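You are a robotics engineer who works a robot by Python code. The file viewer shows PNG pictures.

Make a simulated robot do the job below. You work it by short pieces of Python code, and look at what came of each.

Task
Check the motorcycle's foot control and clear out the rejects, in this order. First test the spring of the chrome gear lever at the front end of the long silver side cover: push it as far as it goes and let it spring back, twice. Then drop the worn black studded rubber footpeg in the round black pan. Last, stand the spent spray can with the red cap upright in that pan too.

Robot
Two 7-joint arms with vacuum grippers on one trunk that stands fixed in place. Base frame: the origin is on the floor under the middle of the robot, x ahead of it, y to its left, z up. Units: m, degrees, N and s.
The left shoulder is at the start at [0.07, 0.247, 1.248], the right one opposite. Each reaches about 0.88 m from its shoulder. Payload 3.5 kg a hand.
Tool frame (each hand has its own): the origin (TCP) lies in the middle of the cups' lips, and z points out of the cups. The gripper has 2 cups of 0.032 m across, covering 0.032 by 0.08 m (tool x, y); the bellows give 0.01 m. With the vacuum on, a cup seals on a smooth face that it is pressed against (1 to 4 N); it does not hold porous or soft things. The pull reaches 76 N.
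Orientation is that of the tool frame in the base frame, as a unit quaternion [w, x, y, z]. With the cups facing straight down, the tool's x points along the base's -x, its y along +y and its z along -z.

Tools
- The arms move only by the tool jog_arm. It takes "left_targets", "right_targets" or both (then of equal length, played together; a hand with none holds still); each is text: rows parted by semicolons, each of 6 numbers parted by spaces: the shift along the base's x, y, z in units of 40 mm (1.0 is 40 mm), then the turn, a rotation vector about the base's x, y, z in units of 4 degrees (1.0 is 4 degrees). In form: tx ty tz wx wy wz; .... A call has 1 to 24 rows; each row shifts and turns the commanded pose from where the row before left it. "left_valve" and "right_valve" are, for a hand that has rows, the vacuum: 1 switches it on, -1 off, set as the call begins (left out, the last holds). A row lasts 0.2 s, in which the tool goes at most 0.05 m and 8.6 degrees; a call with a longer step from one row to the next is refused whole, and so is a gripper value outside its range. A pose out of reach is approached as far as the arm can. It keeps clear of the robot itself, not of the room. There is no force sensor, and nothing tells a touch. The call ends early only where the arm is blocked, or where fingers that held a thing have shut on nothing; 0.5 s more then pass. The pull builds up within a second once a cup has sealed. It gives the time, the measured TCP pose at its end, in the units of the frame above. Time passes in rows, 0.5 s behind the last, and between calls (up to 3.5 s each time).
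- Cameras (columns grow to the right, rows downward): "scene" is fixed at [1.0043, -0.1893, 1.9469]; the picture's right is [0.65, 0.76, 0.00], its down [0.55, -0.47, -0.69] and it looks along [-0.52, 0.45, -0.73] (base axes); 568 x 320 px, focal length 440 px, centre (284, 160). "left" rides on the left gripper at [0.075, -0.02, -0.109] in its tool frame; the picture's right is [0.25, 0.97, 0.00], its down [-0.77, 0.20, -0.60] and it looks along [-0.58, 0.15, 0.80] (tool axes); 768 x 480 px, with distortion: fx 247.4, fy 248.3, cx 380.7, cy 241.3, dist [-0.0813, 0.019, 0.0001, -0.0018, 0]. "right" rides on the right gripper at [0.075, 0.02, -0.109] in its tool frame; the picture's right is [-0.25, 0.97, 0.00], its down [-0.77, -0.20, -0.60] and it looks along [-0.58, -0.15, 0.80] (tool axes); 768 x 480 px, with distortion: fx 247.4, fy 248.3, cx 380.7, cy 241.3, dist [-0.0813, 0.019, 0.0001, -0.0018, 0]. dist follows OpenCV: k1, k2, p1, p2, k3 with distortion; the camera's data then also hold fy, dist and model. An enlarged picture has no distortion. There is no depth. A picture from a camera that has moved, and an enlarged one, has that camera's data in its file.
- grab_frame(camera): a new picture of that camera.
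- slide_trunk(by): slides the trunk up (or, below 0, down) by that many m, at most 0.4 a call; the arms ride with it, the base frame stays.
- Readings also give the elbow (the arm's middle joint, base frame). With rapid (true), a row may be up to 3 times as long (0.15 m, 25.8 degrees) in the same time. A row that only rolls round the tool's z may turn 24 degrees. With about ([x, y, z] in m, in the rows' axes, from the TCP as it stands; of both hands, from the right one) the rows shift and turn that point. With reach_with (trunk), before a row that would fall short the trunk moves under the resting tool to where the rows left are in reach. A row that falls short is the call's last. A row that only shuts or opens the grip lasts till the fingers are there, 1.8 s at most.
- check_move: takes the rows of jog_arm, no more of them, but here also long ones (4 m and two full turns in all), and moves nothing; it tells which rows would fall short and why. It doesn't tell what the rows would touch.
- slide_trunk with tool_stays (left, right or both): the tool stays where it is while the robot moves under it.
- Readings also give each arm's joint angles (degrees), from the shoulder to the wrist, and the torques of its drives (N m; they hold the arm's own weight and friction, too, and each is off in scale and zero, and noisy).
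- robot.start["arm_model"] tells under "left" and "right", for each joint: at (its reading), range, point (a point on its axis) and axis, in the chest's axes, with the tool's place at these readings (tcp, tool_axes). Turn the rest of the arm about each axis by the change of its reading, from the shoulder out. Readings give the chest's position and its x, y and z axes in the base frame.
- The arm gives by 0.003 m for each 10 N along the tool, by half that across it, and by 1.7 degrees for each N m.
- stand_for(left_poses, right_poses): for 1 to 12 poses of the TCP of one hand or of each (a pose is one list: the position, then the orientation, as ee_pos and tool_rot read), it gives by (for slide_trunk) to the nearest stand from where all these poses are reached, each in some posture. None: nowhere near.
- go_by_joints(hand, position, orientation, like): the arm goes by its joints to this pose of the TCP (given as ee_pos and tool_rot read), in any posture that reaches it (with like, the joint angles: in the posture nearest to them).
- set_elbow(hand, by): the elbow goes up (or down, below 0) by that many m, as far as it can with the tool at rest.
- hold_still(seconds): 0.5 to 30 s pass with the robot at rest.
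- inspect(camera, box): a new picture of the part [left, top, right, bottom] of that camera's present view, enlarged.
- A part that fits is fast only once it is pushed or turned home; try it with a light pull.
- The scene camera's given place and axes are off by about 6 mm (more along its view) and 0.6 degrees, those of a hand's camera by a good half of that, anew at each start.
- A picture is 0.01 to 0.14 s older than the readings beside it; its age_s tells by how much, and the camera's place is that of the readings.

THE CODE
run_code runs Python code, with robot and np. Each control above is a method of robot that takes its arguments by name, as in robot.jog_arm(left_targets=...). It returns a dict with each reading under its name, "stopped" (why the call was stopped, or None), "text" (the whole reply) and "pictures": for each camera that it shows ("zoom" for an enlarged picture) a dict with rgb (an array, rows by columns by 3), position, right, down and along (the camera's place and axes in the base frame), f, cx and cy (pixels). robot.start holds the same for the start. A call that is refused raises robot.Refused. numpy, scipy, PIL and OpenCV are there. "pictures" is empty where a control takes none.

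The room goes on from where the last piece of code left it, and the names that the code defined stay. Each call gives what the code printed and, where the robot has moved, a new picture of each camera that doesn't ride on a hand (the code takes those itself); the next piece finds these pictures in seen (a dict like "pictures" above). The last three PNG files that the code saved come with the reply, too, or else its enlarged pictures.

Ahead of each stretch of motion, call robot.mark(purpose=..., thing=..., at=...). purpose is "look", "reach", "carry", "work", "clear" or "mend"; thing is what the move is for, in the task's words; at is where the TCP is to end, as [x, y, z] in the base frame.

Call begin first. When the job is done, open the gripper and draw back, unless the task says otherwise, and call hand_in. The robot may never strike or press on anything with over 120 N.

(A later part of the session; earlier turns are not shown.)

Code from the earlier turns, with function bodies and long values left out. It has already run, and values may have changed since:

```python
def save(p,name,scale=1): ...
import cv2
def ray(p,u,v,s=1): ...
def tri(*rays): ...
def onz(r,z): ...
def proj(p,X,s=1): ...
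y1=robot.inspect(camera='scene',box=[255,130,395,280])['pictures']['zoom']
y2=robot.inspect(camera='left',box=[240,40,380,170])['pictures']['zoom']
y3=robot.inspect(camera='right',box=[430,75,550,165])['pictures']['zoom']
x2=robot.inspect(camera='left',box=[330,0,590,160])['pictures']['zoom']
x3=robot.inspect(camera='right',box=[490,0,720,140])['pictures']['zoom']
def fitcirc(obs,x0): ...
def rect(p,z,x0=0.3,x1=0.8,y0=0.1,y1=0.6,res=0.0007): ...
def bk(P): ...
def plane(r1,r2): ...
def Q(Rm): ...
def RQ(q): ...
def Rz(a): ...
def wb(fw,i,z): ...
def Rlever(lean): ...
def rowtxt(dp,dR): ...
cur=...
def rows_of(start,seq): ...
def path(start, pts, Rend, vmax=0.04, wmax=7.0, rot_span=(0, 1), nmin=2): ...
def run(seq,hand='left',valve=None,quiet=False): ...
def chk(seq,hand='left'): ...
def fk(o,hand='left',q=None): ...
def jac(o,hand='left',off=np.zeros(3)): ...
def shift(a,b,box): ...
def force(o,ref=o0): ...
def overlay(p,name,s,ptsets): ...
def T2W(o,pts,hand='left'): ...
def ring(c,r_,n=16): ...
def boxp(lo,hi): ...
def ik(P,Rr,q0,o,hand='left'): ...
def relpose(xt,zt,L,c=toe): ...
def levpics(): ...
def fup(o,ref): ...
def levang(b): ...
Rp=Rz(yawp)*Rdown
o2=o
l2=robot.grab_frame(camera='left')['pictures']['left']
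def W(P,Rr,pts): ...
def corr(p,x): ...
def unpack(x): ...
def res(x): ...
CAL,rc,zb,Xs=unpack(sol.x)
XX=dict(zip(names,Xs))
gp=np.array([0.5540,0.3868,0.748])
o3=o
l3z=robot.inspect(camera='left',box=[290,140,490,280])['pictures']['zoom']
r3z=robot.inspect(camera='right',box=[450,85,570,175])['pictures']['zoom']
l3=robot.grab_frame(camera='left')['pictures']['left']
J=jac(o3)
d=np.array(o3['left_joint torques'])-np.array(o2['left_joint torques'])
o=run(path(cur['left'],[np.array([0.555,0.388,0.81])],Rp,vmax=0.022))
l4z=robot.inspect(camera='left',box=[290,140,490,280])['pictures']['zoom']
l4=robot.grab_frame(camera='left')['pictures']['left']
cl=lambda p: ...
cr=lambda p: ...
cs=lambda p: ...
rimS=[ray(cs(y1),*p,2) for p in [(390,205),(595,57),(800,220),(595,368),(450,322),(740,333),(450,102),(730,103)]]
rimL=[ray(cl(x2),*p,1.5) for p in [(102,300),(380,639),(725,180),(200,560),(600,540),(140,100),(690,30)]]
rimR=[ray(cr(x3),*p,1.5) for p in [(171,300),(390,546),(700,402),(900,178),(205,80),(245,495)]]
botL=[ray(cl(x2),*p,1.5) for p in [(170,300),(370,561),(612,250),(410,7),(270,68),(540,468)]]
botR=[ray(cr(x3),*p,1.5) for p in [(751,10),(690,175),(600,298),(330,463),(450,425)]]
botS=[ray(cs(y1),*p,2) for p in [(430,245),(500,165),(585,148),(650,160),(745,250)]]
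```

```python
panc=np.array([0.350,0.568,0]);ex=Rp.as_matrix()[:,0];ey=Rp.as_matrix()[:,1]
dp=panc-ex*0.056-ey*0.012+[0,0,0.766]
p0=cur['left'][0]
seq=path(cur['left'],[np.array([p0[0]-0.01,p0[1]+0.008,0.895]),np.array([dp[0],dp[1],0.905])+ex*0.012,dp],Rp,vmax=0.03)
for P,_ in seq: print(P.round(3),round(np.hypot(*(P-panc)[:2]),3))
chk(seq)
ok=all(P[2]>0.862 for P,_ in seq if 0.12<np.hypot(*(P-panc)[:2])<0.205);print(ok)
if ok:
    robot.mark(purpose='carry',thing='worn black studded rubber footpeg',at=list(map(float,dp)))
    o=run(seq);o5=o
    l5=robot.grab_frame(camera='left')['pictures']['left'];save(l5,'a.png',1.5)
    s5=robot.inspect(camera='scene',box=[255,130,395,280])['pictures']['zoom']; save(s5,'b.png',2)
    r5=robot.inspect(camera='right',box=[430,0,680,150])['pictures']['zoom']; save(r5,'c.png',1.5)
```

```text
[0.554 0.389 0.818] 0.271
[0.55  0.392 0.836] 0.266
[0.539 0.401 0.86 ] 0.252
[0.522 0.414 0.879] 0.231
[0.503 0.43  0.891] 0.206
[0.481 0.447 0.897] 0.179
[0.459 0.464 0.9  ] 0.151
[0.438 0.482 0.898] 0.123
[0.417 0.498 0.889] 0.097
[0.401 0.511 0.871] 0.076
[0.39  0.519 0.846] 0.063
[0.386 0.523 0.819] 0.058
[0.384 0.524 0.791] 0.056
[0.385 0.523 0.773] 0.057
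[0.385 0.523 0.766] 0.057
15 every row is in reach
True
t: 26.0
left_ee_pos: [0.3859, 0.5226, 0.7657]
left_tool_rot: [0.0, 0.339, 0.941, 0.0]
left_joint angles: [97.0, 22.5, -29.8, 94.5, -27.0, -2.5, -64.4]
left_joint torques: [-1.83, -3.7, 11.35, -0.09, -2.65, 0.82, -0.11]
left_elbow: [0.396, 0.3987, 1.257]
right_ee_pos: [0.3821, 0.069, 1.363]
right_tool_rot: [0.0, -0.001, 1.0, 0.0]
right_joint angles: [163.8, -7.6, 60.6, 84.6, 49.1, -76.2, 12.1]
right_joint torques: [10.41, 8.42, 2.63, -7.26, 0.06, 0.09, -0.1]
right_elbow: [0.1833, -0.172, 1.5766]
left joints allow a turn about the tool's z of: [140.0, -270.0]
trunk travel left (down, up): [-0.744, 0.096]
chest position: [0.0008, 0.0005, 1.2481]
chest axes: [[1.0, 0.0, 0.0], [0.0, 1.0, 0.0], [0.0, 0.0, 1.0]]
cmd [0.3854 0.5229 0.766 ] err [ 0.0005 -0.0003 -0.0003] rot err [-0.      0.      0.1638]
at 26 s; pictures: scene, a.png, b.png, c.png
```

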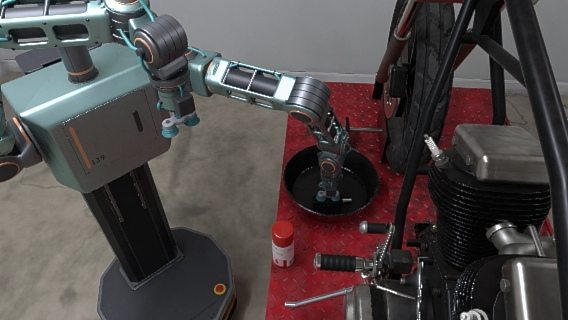

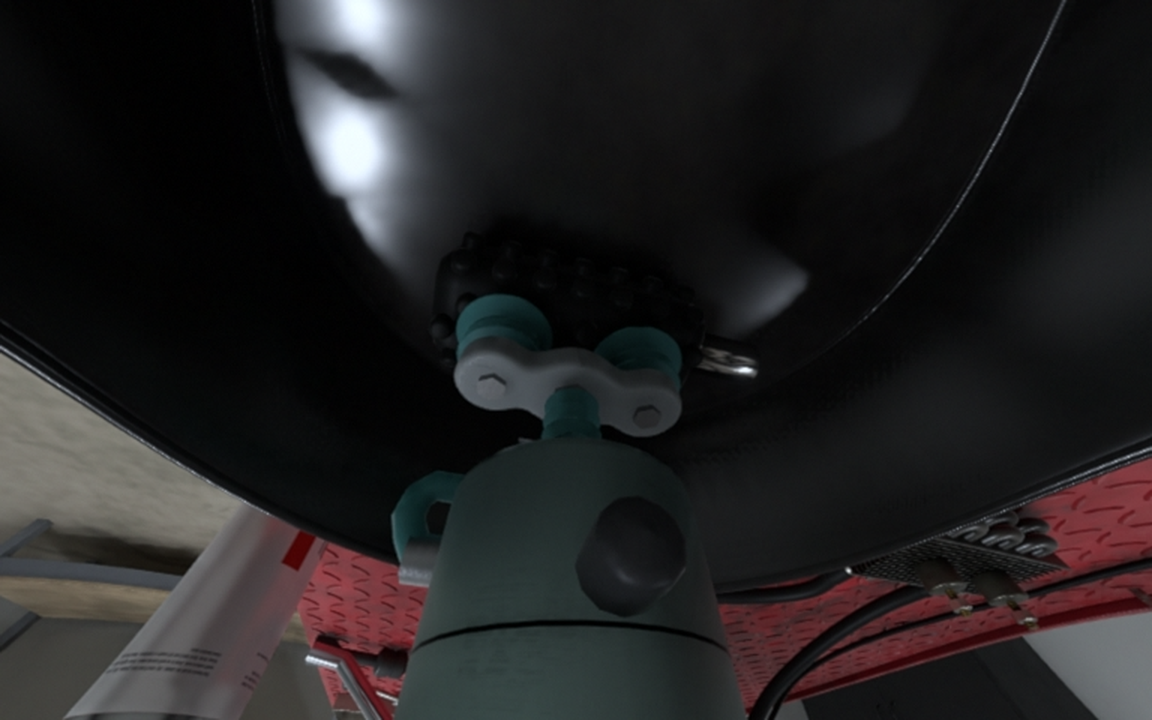

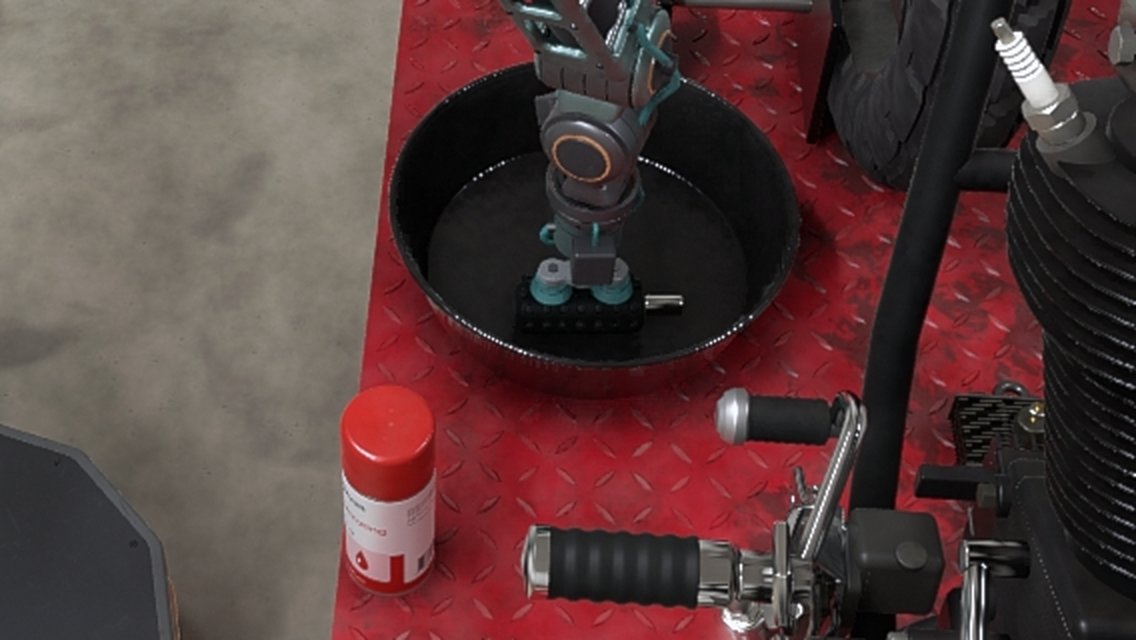

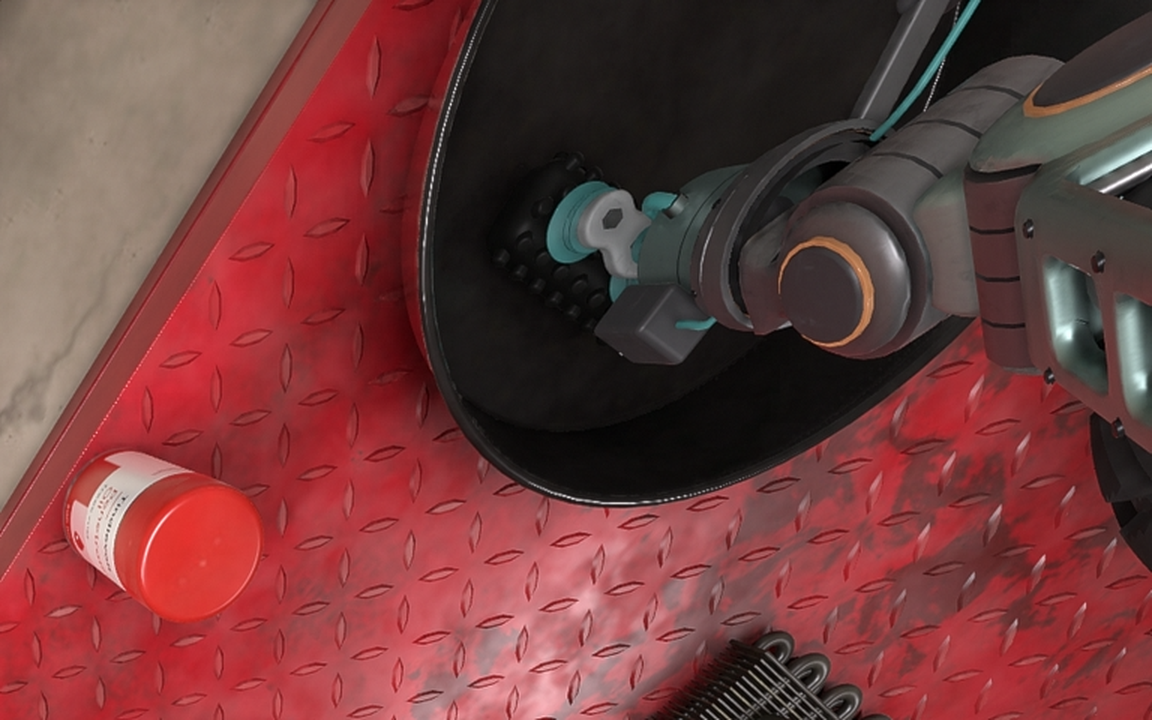

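```python
robot.mark(purpose='clear',thing='worn black studded rubber footpeg',at=list(map(float,dp)))
o=run([cur['left']]*2,valve=-1,quiet=True);print(o['left_joint torques'])
can=XX['can'].copy()
hovc=can+ey*0.0185+[0,0,0.03]
seq=path(cur['left'],[np.array([dp[0],dp[1],0.93]),hovc+[-0.008,0.022,0.045],hovc],Rp,vmax=0.042)
for P,_ in seq: print(P.round(3),round(np.hypot(*(P-panc)[:2]),3),round(np.hypot(*(P-can)[:2]),3))
chk(seq)
if o['left_joint torques'][0]>12:
    robot.mark(purpose='reach',thing='spent spray can with the red cap',at=list(map(float,hovc-[0,0,0.034])))
    o=run(seq);o6=o
    l6z=robot.inspect(camera='left',box=[240,130,480,290])['pictures']['zoom'];save(l6z,'a.png',1.5)
    s6=robot.inspect(camera='scene',box=[255,130,395,280])['pictures']['zoom']; save(s6,'b.png',2)
    r6=robot.inspect(camera='right',box=[430,75,550,165])['pictures']['zoom']; save(r6,'c.png',1.5)
```

```text
cmd [0.3854 0.5229 0.766 ] err [ 0.0005 -0.0002 -0.0004] rot err [-0.      0.      0.1638]
[16.6, -2.22, -4.68, -0.57, 0.14, -0.12, -0.1]
[0.385 0.523 0.777] 0.057 0.265
[0.386 0.521 0.804] 0.059 0.264
[0.388 0.515 0.843] 0.065 0.257
[0.392 0.503 0.88 ] 0.078 0.244
[0.399 0.482 0.913] 0.099 0.222
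[0.409 0.452 0.937] 0.13 0.191
[0.421 0.417 0.95 ] 0.167 0.153
[0.433 0.379 0.955] 0.206 0.115
[0.446 0.342 0.957] 0.246 0.076
[0.458 0.305 0.949] 0.284 0.039
[0.465 0.286 0.934] 0.304 0.022
[0.467 0.281 0.926] 0.31 0.018
12 every row is in reach
t: 29.8
left_ee_pos: [0.4671, 0.2795, 0.9254]
left_tool_rot: [0.0, 0.339, 0.941, -0.001]
left_joint angles: [124.3, -10.3, -17.9, 115.4, -20.8, -10.1, -37.8]
left_joint torques: [18.51, 0.41, -4.11, -1.33, -0.04, 0.0, -0.19]
left_elbow: [0.3781, 0.1902, 1.4225]
right_ee_pos: [0.3822, 0.0699, 1.3628]
right_tool_rot: [0.0, -0.001, 1.0, -0.001]
right_joint angles: [163.7, -7.6, 60.7, 84.7, 49.1, -76.1, 12.2]
right_joint torques: [11.14, 8.72, 2.51, -7.25, 0.07, 0.1, -0.12]
right_elbow: [0.1809, -0.1724, 1.5833]
left joints allow a turn about the tool's z of: [50.0, -220.0]
trunk travel left (down, up): [-0.744, 0.096]
chest position: [0.0009, 0.0014, 1.2486]
chest axes: [[1.0, 0.0001, 0.0], [-0.0001, 1.0, -0.0007], [0.0, 0.0007, 1.0]]
cmd [0.4665 0.281  0.926 ] err [ 0.0006 -0.0015 -0.0006] rot err [-0.1077  0.039   0.1638]
at 30 s; pictures: scene, a.png, b.png, c.png
```

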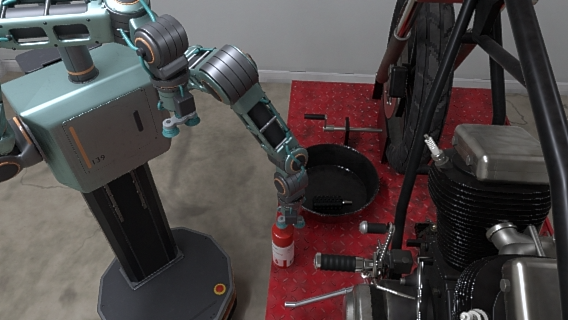

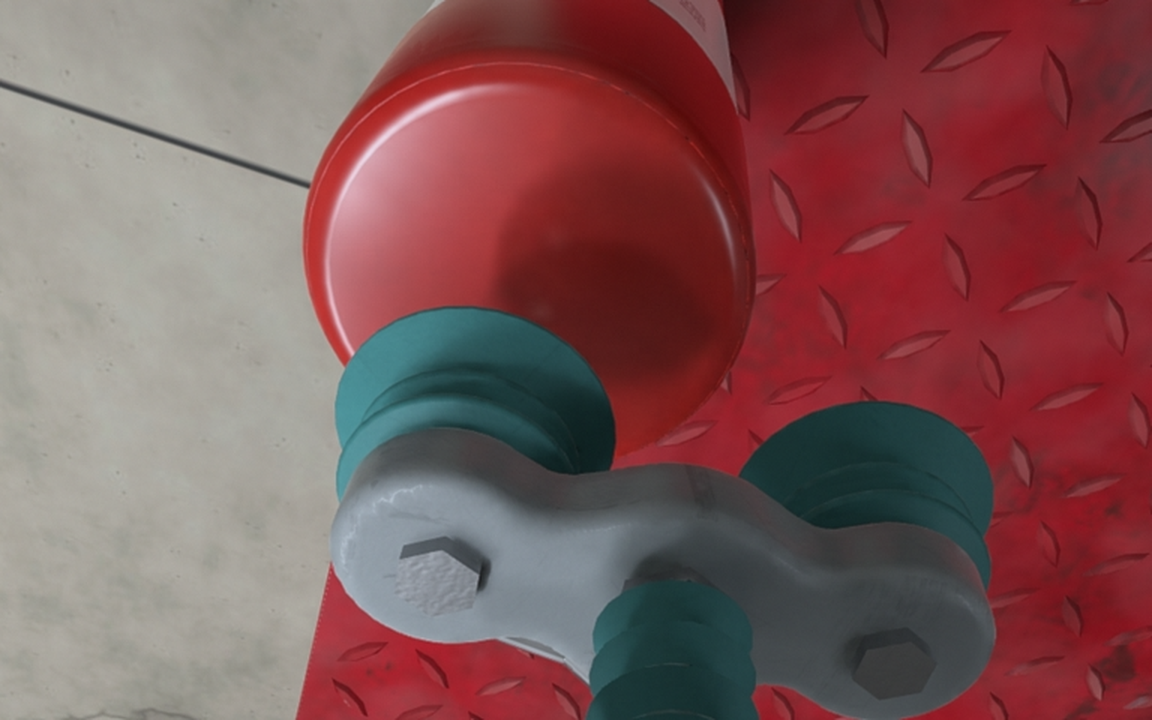

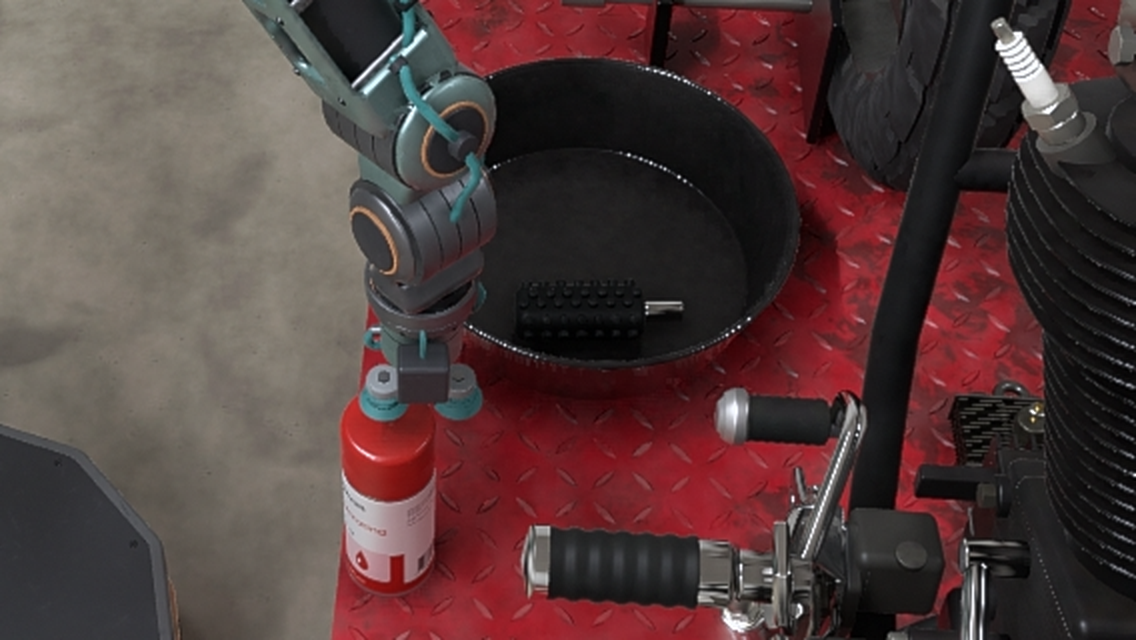

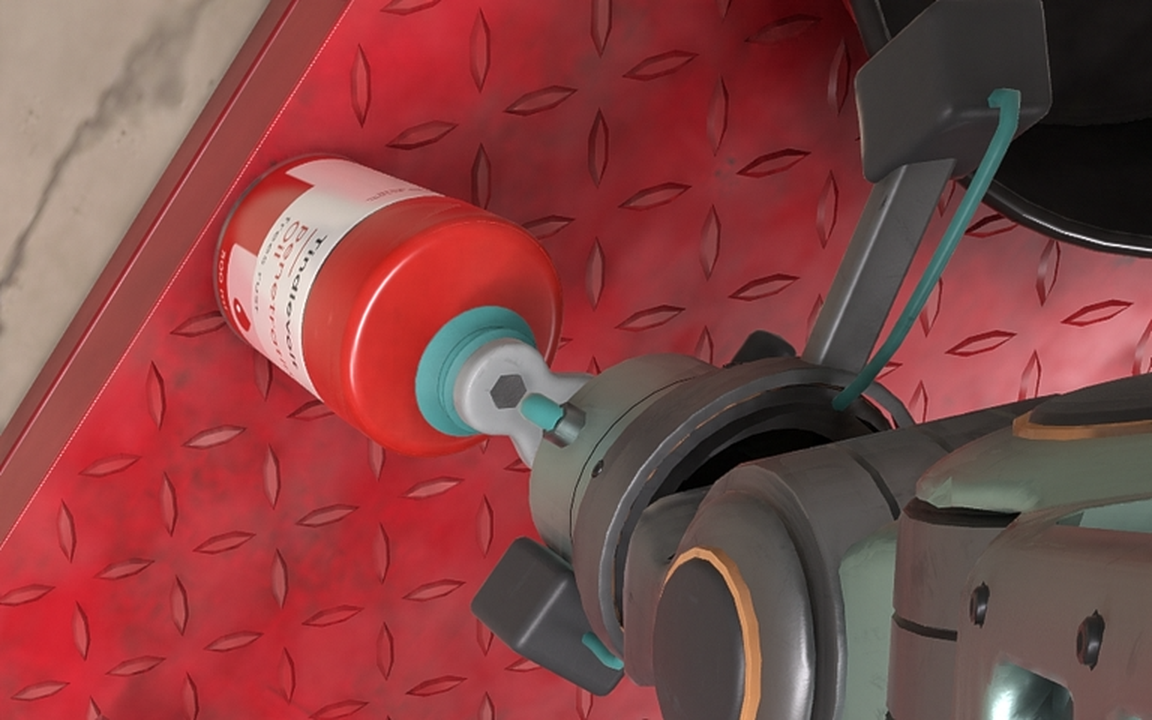

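```python
P,e=tri(ray(cl(l6z),540,308,1.5),ray(cl(y2),370,248,1.5),ray(cr(y3),457,353,1.5),ray(cs(y1),391,425,2));print(P,e)
obs=[ray(cl(l6z),*p,1.5) for p in [(327,260),(360,155),(490,85),(700,180),(737,270),(345,345)]]+[ray(cr(y3),*p,1.5) for p in [(352,360),(385,275),(440,237),(550,290),(548,350)]]+[ray(cl(y2),*p,1.5) for p in [(292,215),(310,163),(350,147),(450,260)]]
fit,err=fitcirc(obs,[0.455,0.267,0.896,0.028]);print(fit,err)
overlay(cl(l6z),'a.png',1.5,[('yellow',ring(fit[:3],fit[3],32)+[fit[:3]]),('blue',T2W(o,ring([0,-0.024,0],0.0165)+ring([0,0.024,0],0.0165))),('lime',T2W(o,ring([0,-0.024,0.03],0.0165)+ring([0,0.024,0.03],0.0165)))])
```

```text
[0.4549 0.267  0.896 ] [0.0007, 0.0001, 0.0003, 0.0004]
[0.4537 0.2662 0.892  0.0291] 0.0009089801889447593
at 30 s; pictures: a.png
```

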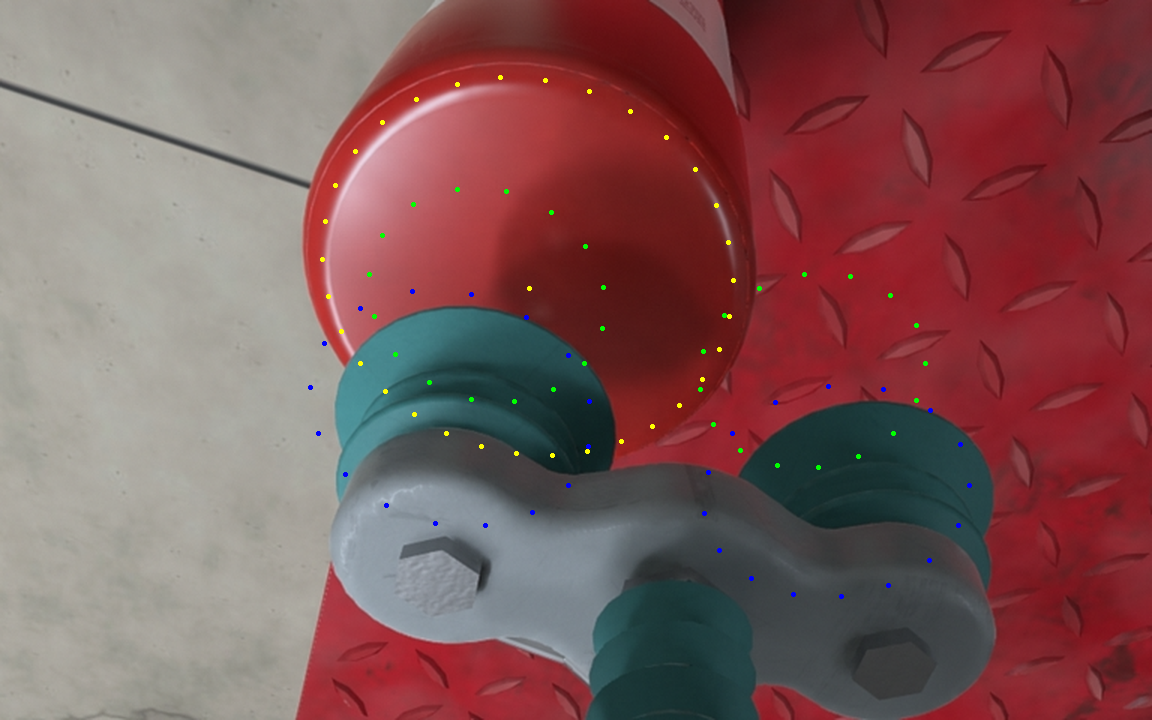

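```python
gc=cur['left'][0].copy()+ex*0.001+ey*0.0005;gc[2]=0.8915
robot.mark(purpose='reach',thing='spent spray can with the red cap',at=list(map(float,gc)))
o=run(path(cur['left'],[gc],Rp,vmax=0.011),valve=1);o7=o
print(np.linalg.lstsq(jac(o7),np.array(o7['left_joint torques'])-np.array(o6['left_joint torques']),rcond=None)[0])
l7z=robot.inspect(camera='left',box=[240,130,480,290])['pictures']['zoom'];save(l7z,'a.png',1.5)
s7=robot.inspect(camera='scene',box=[245,195,325,275])['pictures']['zoom']; save(s7,'b.png',2)
r7=robot.inspect(camera='right',box=[430,75,550,165])['pictures']['zoom']; save(r7,'c.png',1.5)
```

```text
t: 31.5
left_ee_pos: [0.4671, 0.2816, 0.8953]
left_tool_rot: [-0.001, 0.339, 0.941, -0.007]
left_joint angles: [119.4, -8.8, -17.6, 112.7, -20.5, -8.2, -38.0]
left_joint torques: [-1.61, -1.04, 4.38, 4.78, -1.2, -0.79, -0.16]
left_elbow: [0.3921, 0.1987, 1.3971]
right_ee_pos: [0.3815, 0.0678, 1.361]
right_tool_rot: [0.0, -0.001, 1.0, 0.0]
right_joint angles: [163.7, -7.6, 60.7, 84.7, 49.1, -76.0, 12.2]
right_joint torques: [10.66, 8.51, 2.52, -7.25, 0.05, 0.04, -0.11]
right_elbow: [0.1809, -0.1724, 1.5833]
left joints allow a turn about the tool's z of: [50.0, -230.0]
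trunk travel left (down, up): [-0.744, 0.096]
chest position: [-0.0006, 0.0, 1.2486]
chest axes: [[1.0, 0.0, 0.0002], [0.0, 1.0, 0.0002], [-0.0002, -0.0002, 1.0]]
cmd [0.4661 0.2821 0.8915] err [ 0.001  -0.0005  0.0038] rot err [-0.7151  0.3806  0.1638]
[ -5.5727  -8.0278 -45.61  ]
at 31 s; pictures: scene, a.png, b.png, c.png
```

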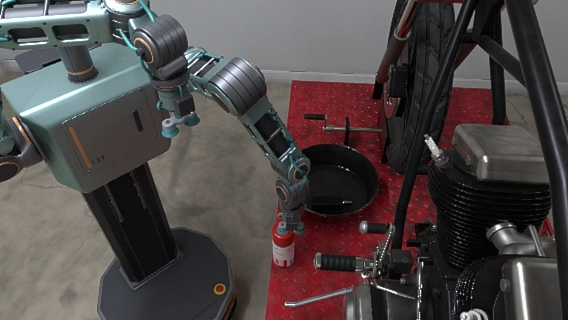

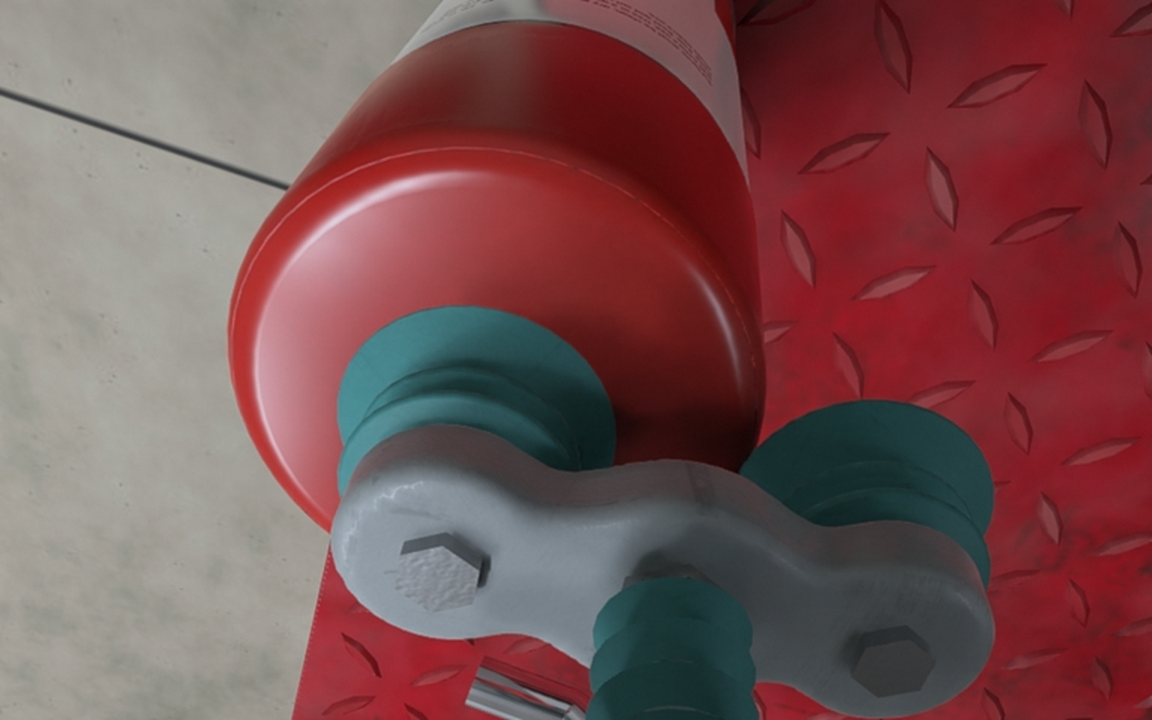

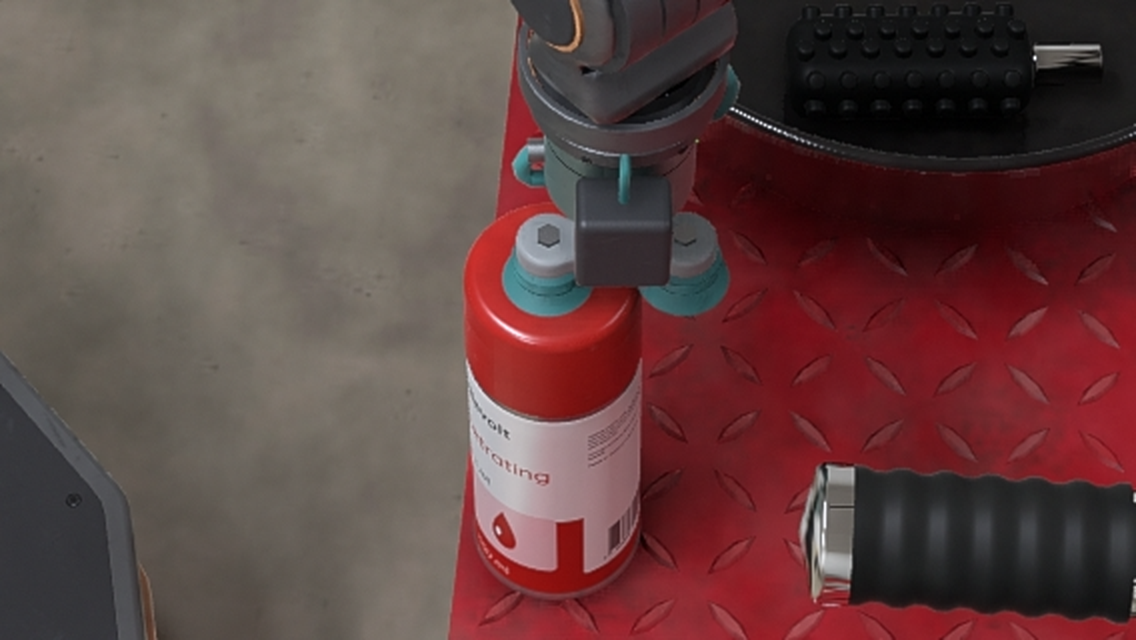

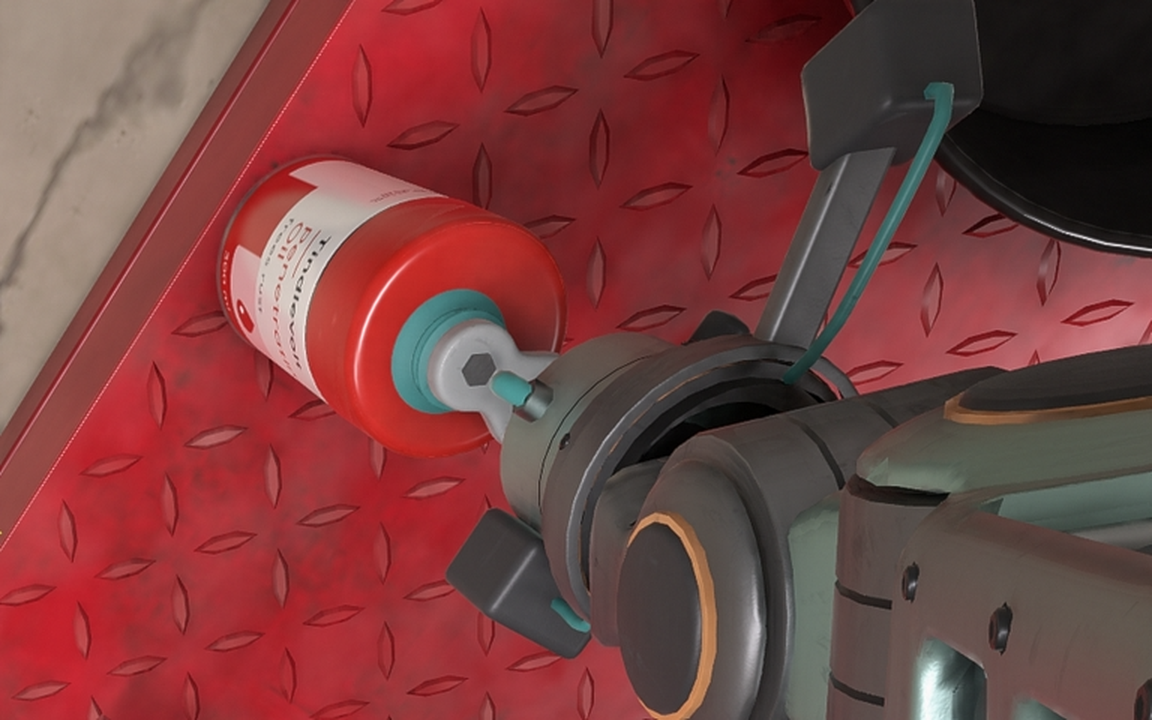

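```python
tc=panc+ex*0.042+ey*0.021;tc[2]=0.897
robot.mark(purpose='carry',thing='spent spray can with the red cap',at=list(map(float,tc)))
up=gc+[-0.001,0.010,0.05]
seq=path(cur['left'],[gc+[0,0,0.025],up],Rp,vmax=0.018);chk(seq)
o=run(seq);o8=o
l8z=robot.inspect(camera='left',box=[240,130,480,290])['pictures']['zoom'];save(l8z,'a.png',1.5)
s8=robot.inspect(camera='scene',box=[245,195,325,275])['pictures']['zoom']; save(s8,'b.png',2)
r8=robot.inspect(camera='right',box=[430,75,550,165])['pictures']['zoom']; save(r8,'c.png',1.5)
seq=path(cur['left'],[np.array([up[0]-0.008,up[1]+0.03,1.025]),np.array([tc[0]+0.004,tc[1]-0.01,1.04]),tc+[0,0,0.018]],Rp,vmax=0.03)
for P,_ in seq: print(P.round(3),round(np.hypot(*(P-ey*0.021-panc)[:2]),3),round(P[2]-0.175,3))
chk(seq)
```

```text
6 every row is in reach
t: 33.0
left_ee_pos: [0.4661, 0.2935, 0.9418]
left_tool_rot: [-0.001, 0.34, 0.94, -0.001]
left_joint angles: [126.5, -9.3, -19.2, 116.3, -21.3, -11.9, -39.8]
left_joint torques: [3.64, -0.46, 2.4, 2.65, -1.2, -0.46, -0.04]
left_elbow: [0.372, 0.2005, 1.4345]
right_ee_pos: [0.382, 0.0682, 1.3611]
right_tool_rot: [0.0, -0.001, 1.0, 0.0]
right_joint angles: [163.8, -7.6, 60.7, 84.6, 49.1, -76.1, 12.1]
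right_joint torques: [10.57, 8.96, 2.72, -7.16, 0.04, 0.12, -0.1]
right_elbow: [0.1809, -0.1724, 1.5833]
left joints allow a turn about the tool's z of: [70.0, -220.0]
trunk travel left (down, up): [-0.744, 0.096]
chest position: [-0.0002, 0.0004, 1.2484]
chest axes: [[1.0, 0.0, -0.0003], [0.0, 1.0, -0.0002], [0.0003, 0.0002, 1.0]]
cmd [0.4651 0.2921 0.9415] err [0.001  0.0014 0.0003] rot err [-0.0688  0.1468  0.0171]
[0.464 0.295 0.949] 0.306 0.774
[0.461 0.305 0.967] 0.296 0.792
[0.454 0.324 0.989] 0.275 0.814
[0.445 0.347 1.005] 0.25 0.83
[0.434 0.373 1.016] 0.223 0.841
[0.423 0.4   1.024] 0.194 0.849
[0.411 0.427 1.029] 0.164 0.854
[0.399 0.454 1.032] 0.135 0.857
[0.387 0.482 1.033] 0.105 0.858
[0.375 0.509 1.031] 0.076 0.856
[0.364 0.536 1.024] 0.048 0.849
[0.353 0.561 1.012] 0.026 0.837
[0.343 0.582 0.994] 0.02 0.819
[0.337 0.598 0.969] 0.03 0.794
[0.333 0.607 0.941] 0.038 0.766
[0.331 0.61  0.922] 0.041 0.747
[0.331 0.611 0.915] 0.042 0.74
17 every row is in reach
at 33 s; pictures: scene, a.png, b.png, c.png
```

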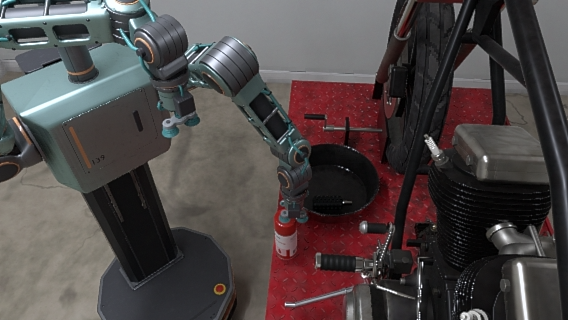

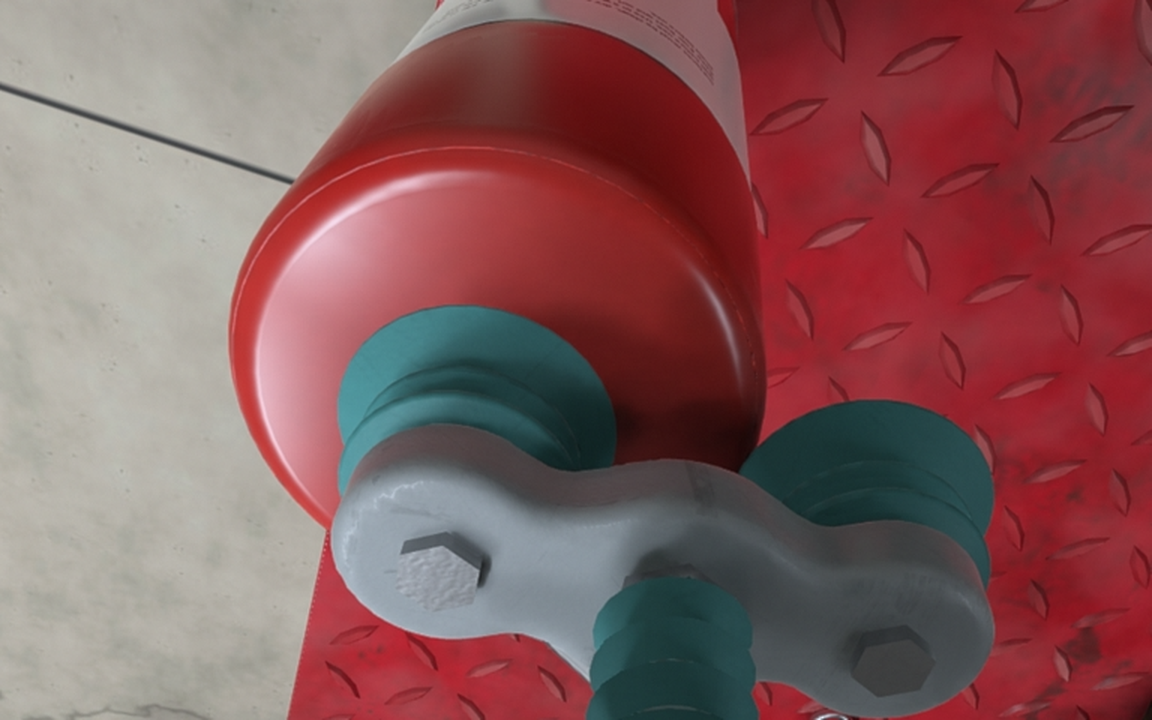

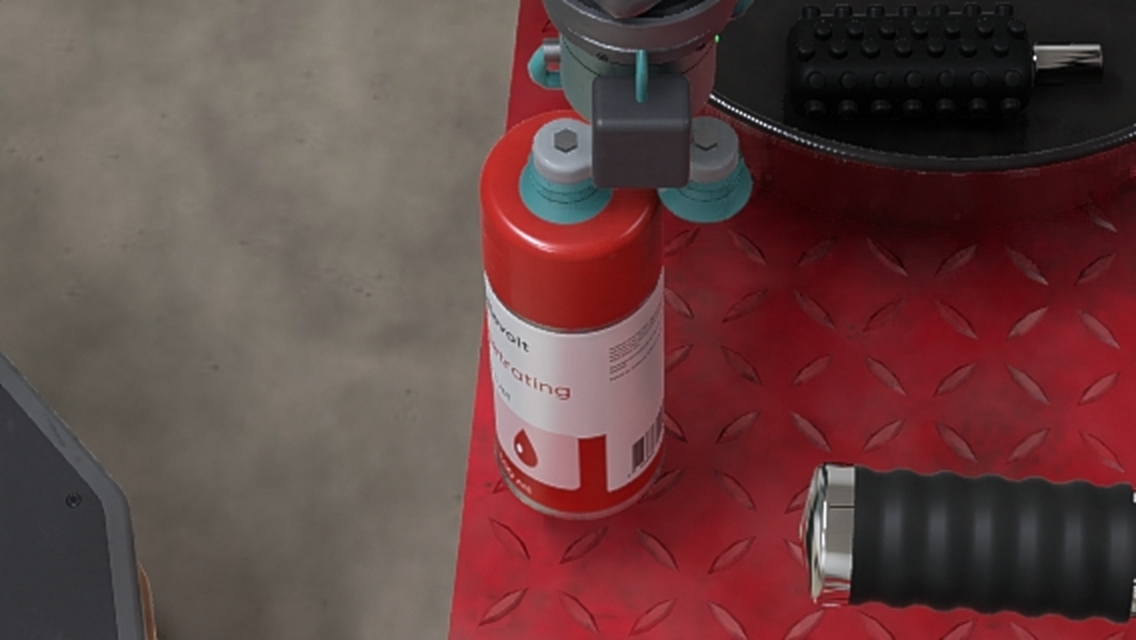

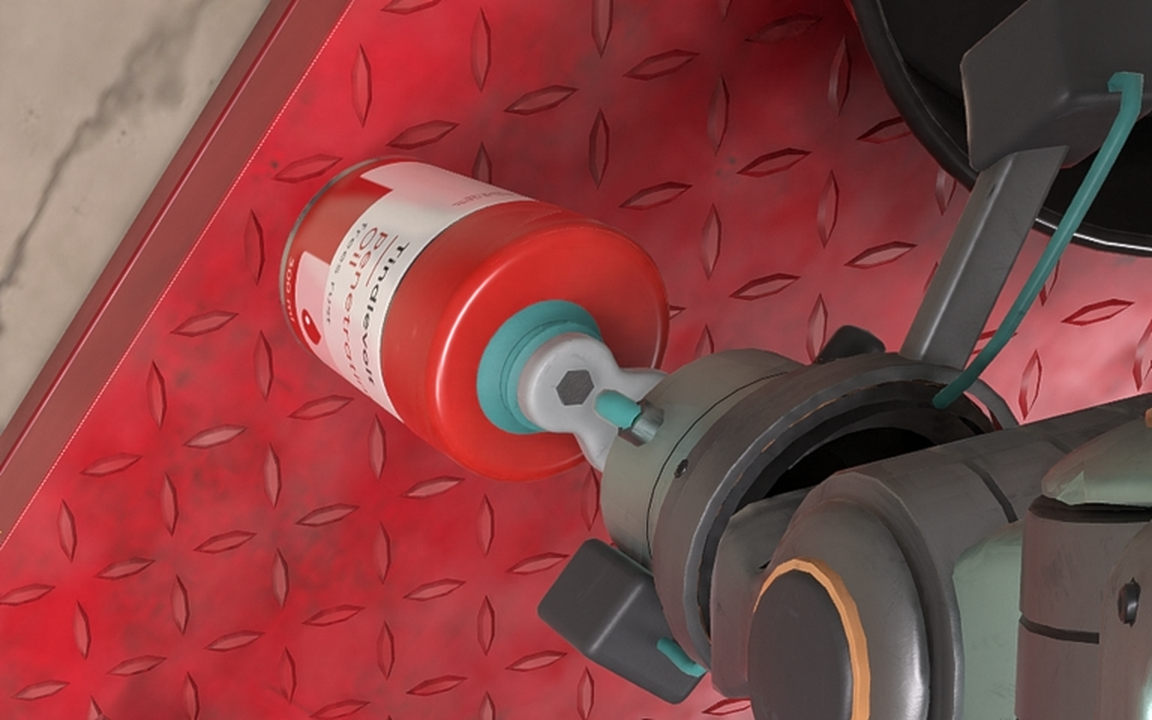

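```python
tc[2]=0.8955
seq=path(cur['left'],[np.array([up[0]-0.008,up[1]+0.03,1.025]),np.array([tc[0]+0.002,tc[1]-0.005,1.04]),tc+[0,0,0.010]],Rp,vmax=0.03)+[(tc+[0,0,0.005],Rp),(tc+[0,0,0.002],Rp),(tc,Rp)]
chk(seq)
robot.mark(purpose='carry',thing='spent spray can with the red cap',at=list(map(float,tc)))
o=run(seq);o9=o
l9=robot.grab_frame(camera='left')['pictures']['left'];save(l9,'a.png',1.5)
s9=robot.inspect(camera='scene',box=[280,125,385,225])['pictures']['zoom']; save(s9,'b.png',2)
r9=robot.inspect(camera='right',box=[490,0,720,140])['pictures']['zoom']; save(r9,'c.png',1.5)
```

```text
21 every row is in reach
t: 37.4
left_ee_pos: [0.3322, 0.6114, 0.9005]
left_tool_rot: [-0.001, 0.338, 0.941, -0.001]
left_joint angles: [121.1, 32.1, -46.0, 102.7, -26.0, -14.7, -82.0]
left_joint torques: [-1.16, 2.24, 2.93, 6.41, -0.44, -1.37, -0.05]
left_elbow: [0.3297, 0.4577, 1.3795]
right_ee_pos: [0.3813, 0.0681, 1.3619]
right_tool_rot: [0.0, -0.001, 1.0, 0.0]
right_joint angles: [163.7, -7.6, 60.7, 84.7, 49.1, -76.1, 12.2]
right_joint torques: [9.93, 9.16, 2.69, -6.91, 0.09, 0.18, -0.09]
right_elbow: [0.1809, -0.1724, 1.5833]
left joints allow a turn about the tool's z of: [100.0, -290.0]
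trunk travel left (down, up): [-0.744, 0.096]
chest position: [0.0002, -0.001, 1.2481]
chest axes: [[1.0, 0.0, 0.0003], [0.0, 1.0, 0.0008], [-0.0003, -0.0008, 1.0]]
cmd [0.3312 0.611  0.8955] err [0.001  0.0004 0.005 ] rot err [-0.0688  0.1468  0.2717]
at 37 s; pictures: scene, a.png, b.png, c.png
```

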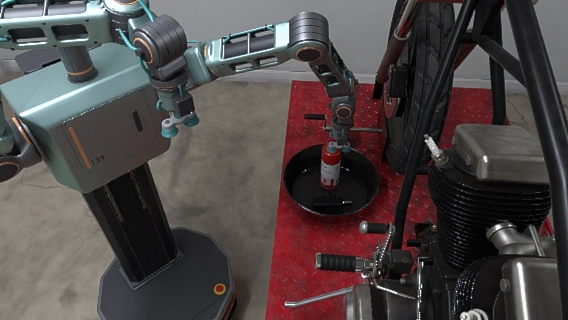

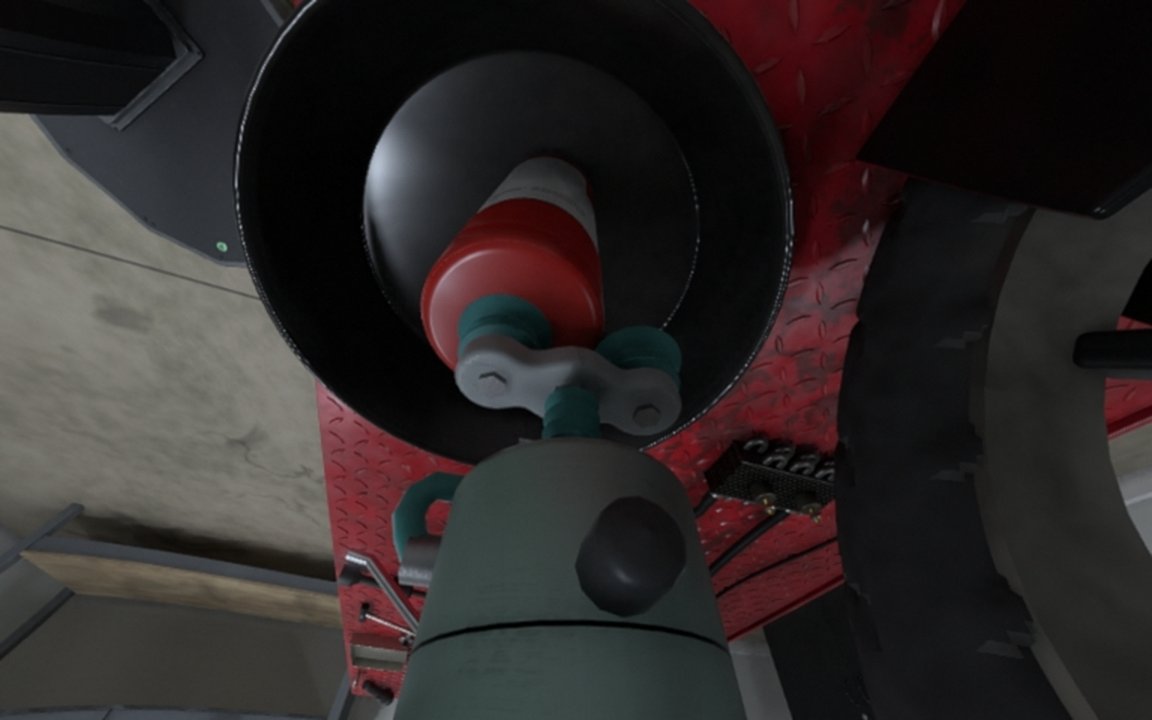

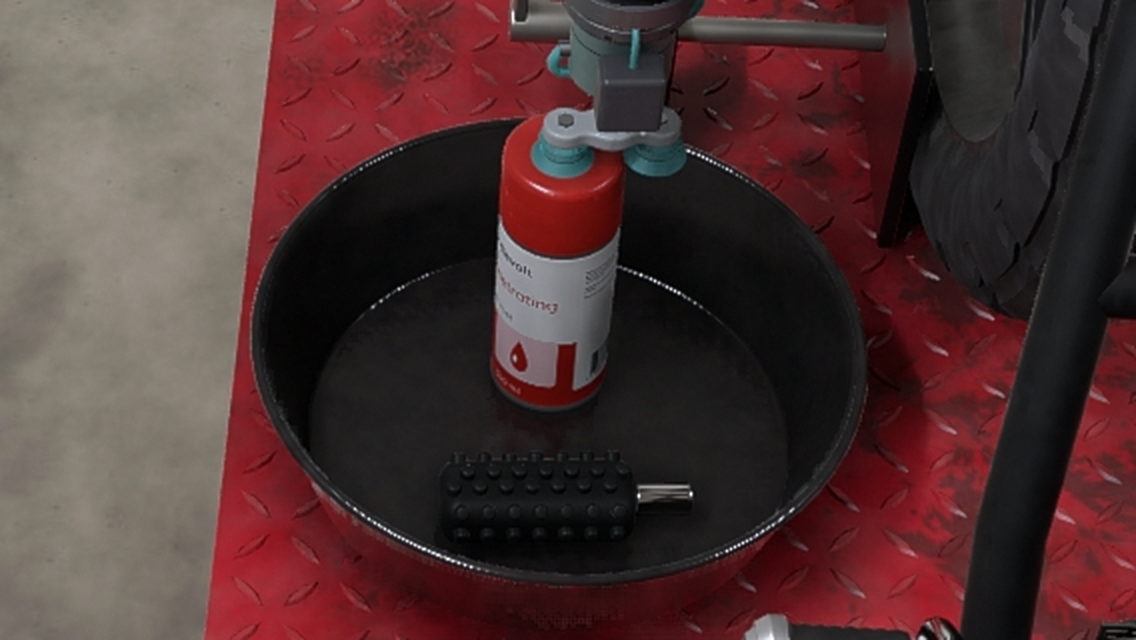

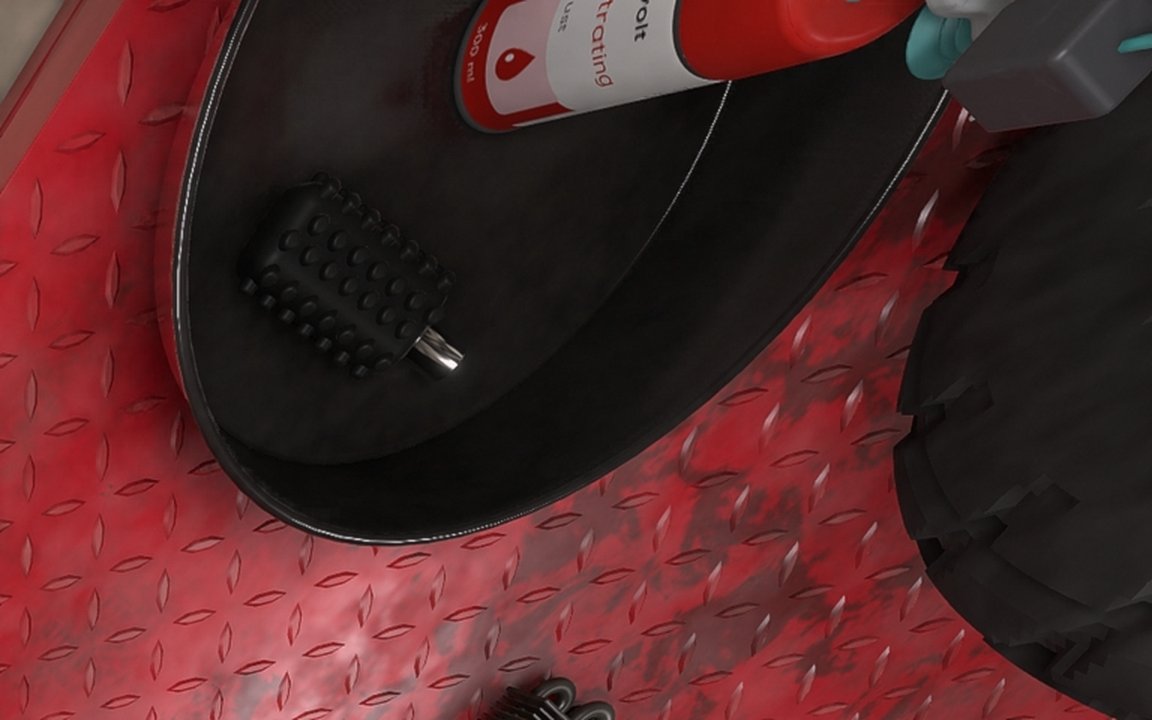

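```python
endp=np.array([0.325,0.545,1.08])
robot.mark(purpose='clear',thing='spent spray can with the red cap',at=list(map(float,endp)))
o=run([(tc+[0,0,0.002],Rp),(tc+[0,0,0.0035],Rp)],valve=-1,quiet=True);print(o['left_joint torques'])
if o['left_joint torques'][0]>10:
    o=run(path(cur['left'],[tc+[0,0,0.11],endp],Rp,vmax=0.035))
la=robot.grab_frame(camera='left')['pictures']['left'];save(la,'a.png',1.5)
sa=robot.inspect(camera='scene',box=[255,130,395,280])['pictures']['zoom']; save(sa,'b.png',2)
ra=robot.inspect(camera='right',box=[420,0,768,320])['pictures']['zoom']; save(ra,'c.png',1.5)
print(levang(robot.inspect(camera='scene',box=[335,205,430,290])['pictures']['zoom']))
```

```text
cmd [0.3312 0.611  0.899 ] err [ 0.0006 -0.001   0.    ] rot err [0.078  0.2155 0.2717]
[13.23, -8.35, -4.32, -1.57, 0.17, -0.02, -0.14]
t: 40.3
left_ee_pos: [0.3265, 0.5461, 1.079]
left_tool_rot: [-0.001, 0.338, 0.941, -0.001]
left_joint angles: [144.7, 10.6, -59.6, 120.8, -28.4, -28.2, -81.9]
left_joint torques: [12.0, -8.38, -4.22, -3.89, -0.03, -0.13, -0.1]
left_elbow: [0.2824, 0.3366, 1.5209]
right_ee_pos: [0.3819, 0.0693, 1.3614]
right_tool_rot: [0.0, -0.001, 1.0, 0.0]
right_joint angles: [163.8, -7.6, 60.6, 84.6, 49.1, -76.2, 12.1]
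right_joint torques: [10.1, 9.37, 2.72, -6.97, 0.06, 0.18, -0.1]
right_elbow: [0.182, -0.1751, 1.5805]
left joints allow a turn about the tool's z of: [90.0, -260.0]
trunk travel left (down, up): [-0.744, 0.096]
chest position: [0.0009, -0.0008, 1.2473]
chest axes: [[1.0, 0.0001, -0.0001], [-0.0001, 1.0, -0.0003], [0.0001, 0.0003, 1.0]]
cmd [0.325 0.545 1.08 ] err [ 0.0015  0.0011 -0.001 ] rot err [-0.0688  0.1468  0.2717]
((np.int64(69), np.int64(107)), (np.int64(69), np.int64(107)), -0.0)
at 40 s; pictures: scene, a.png, b.png, c.png
```

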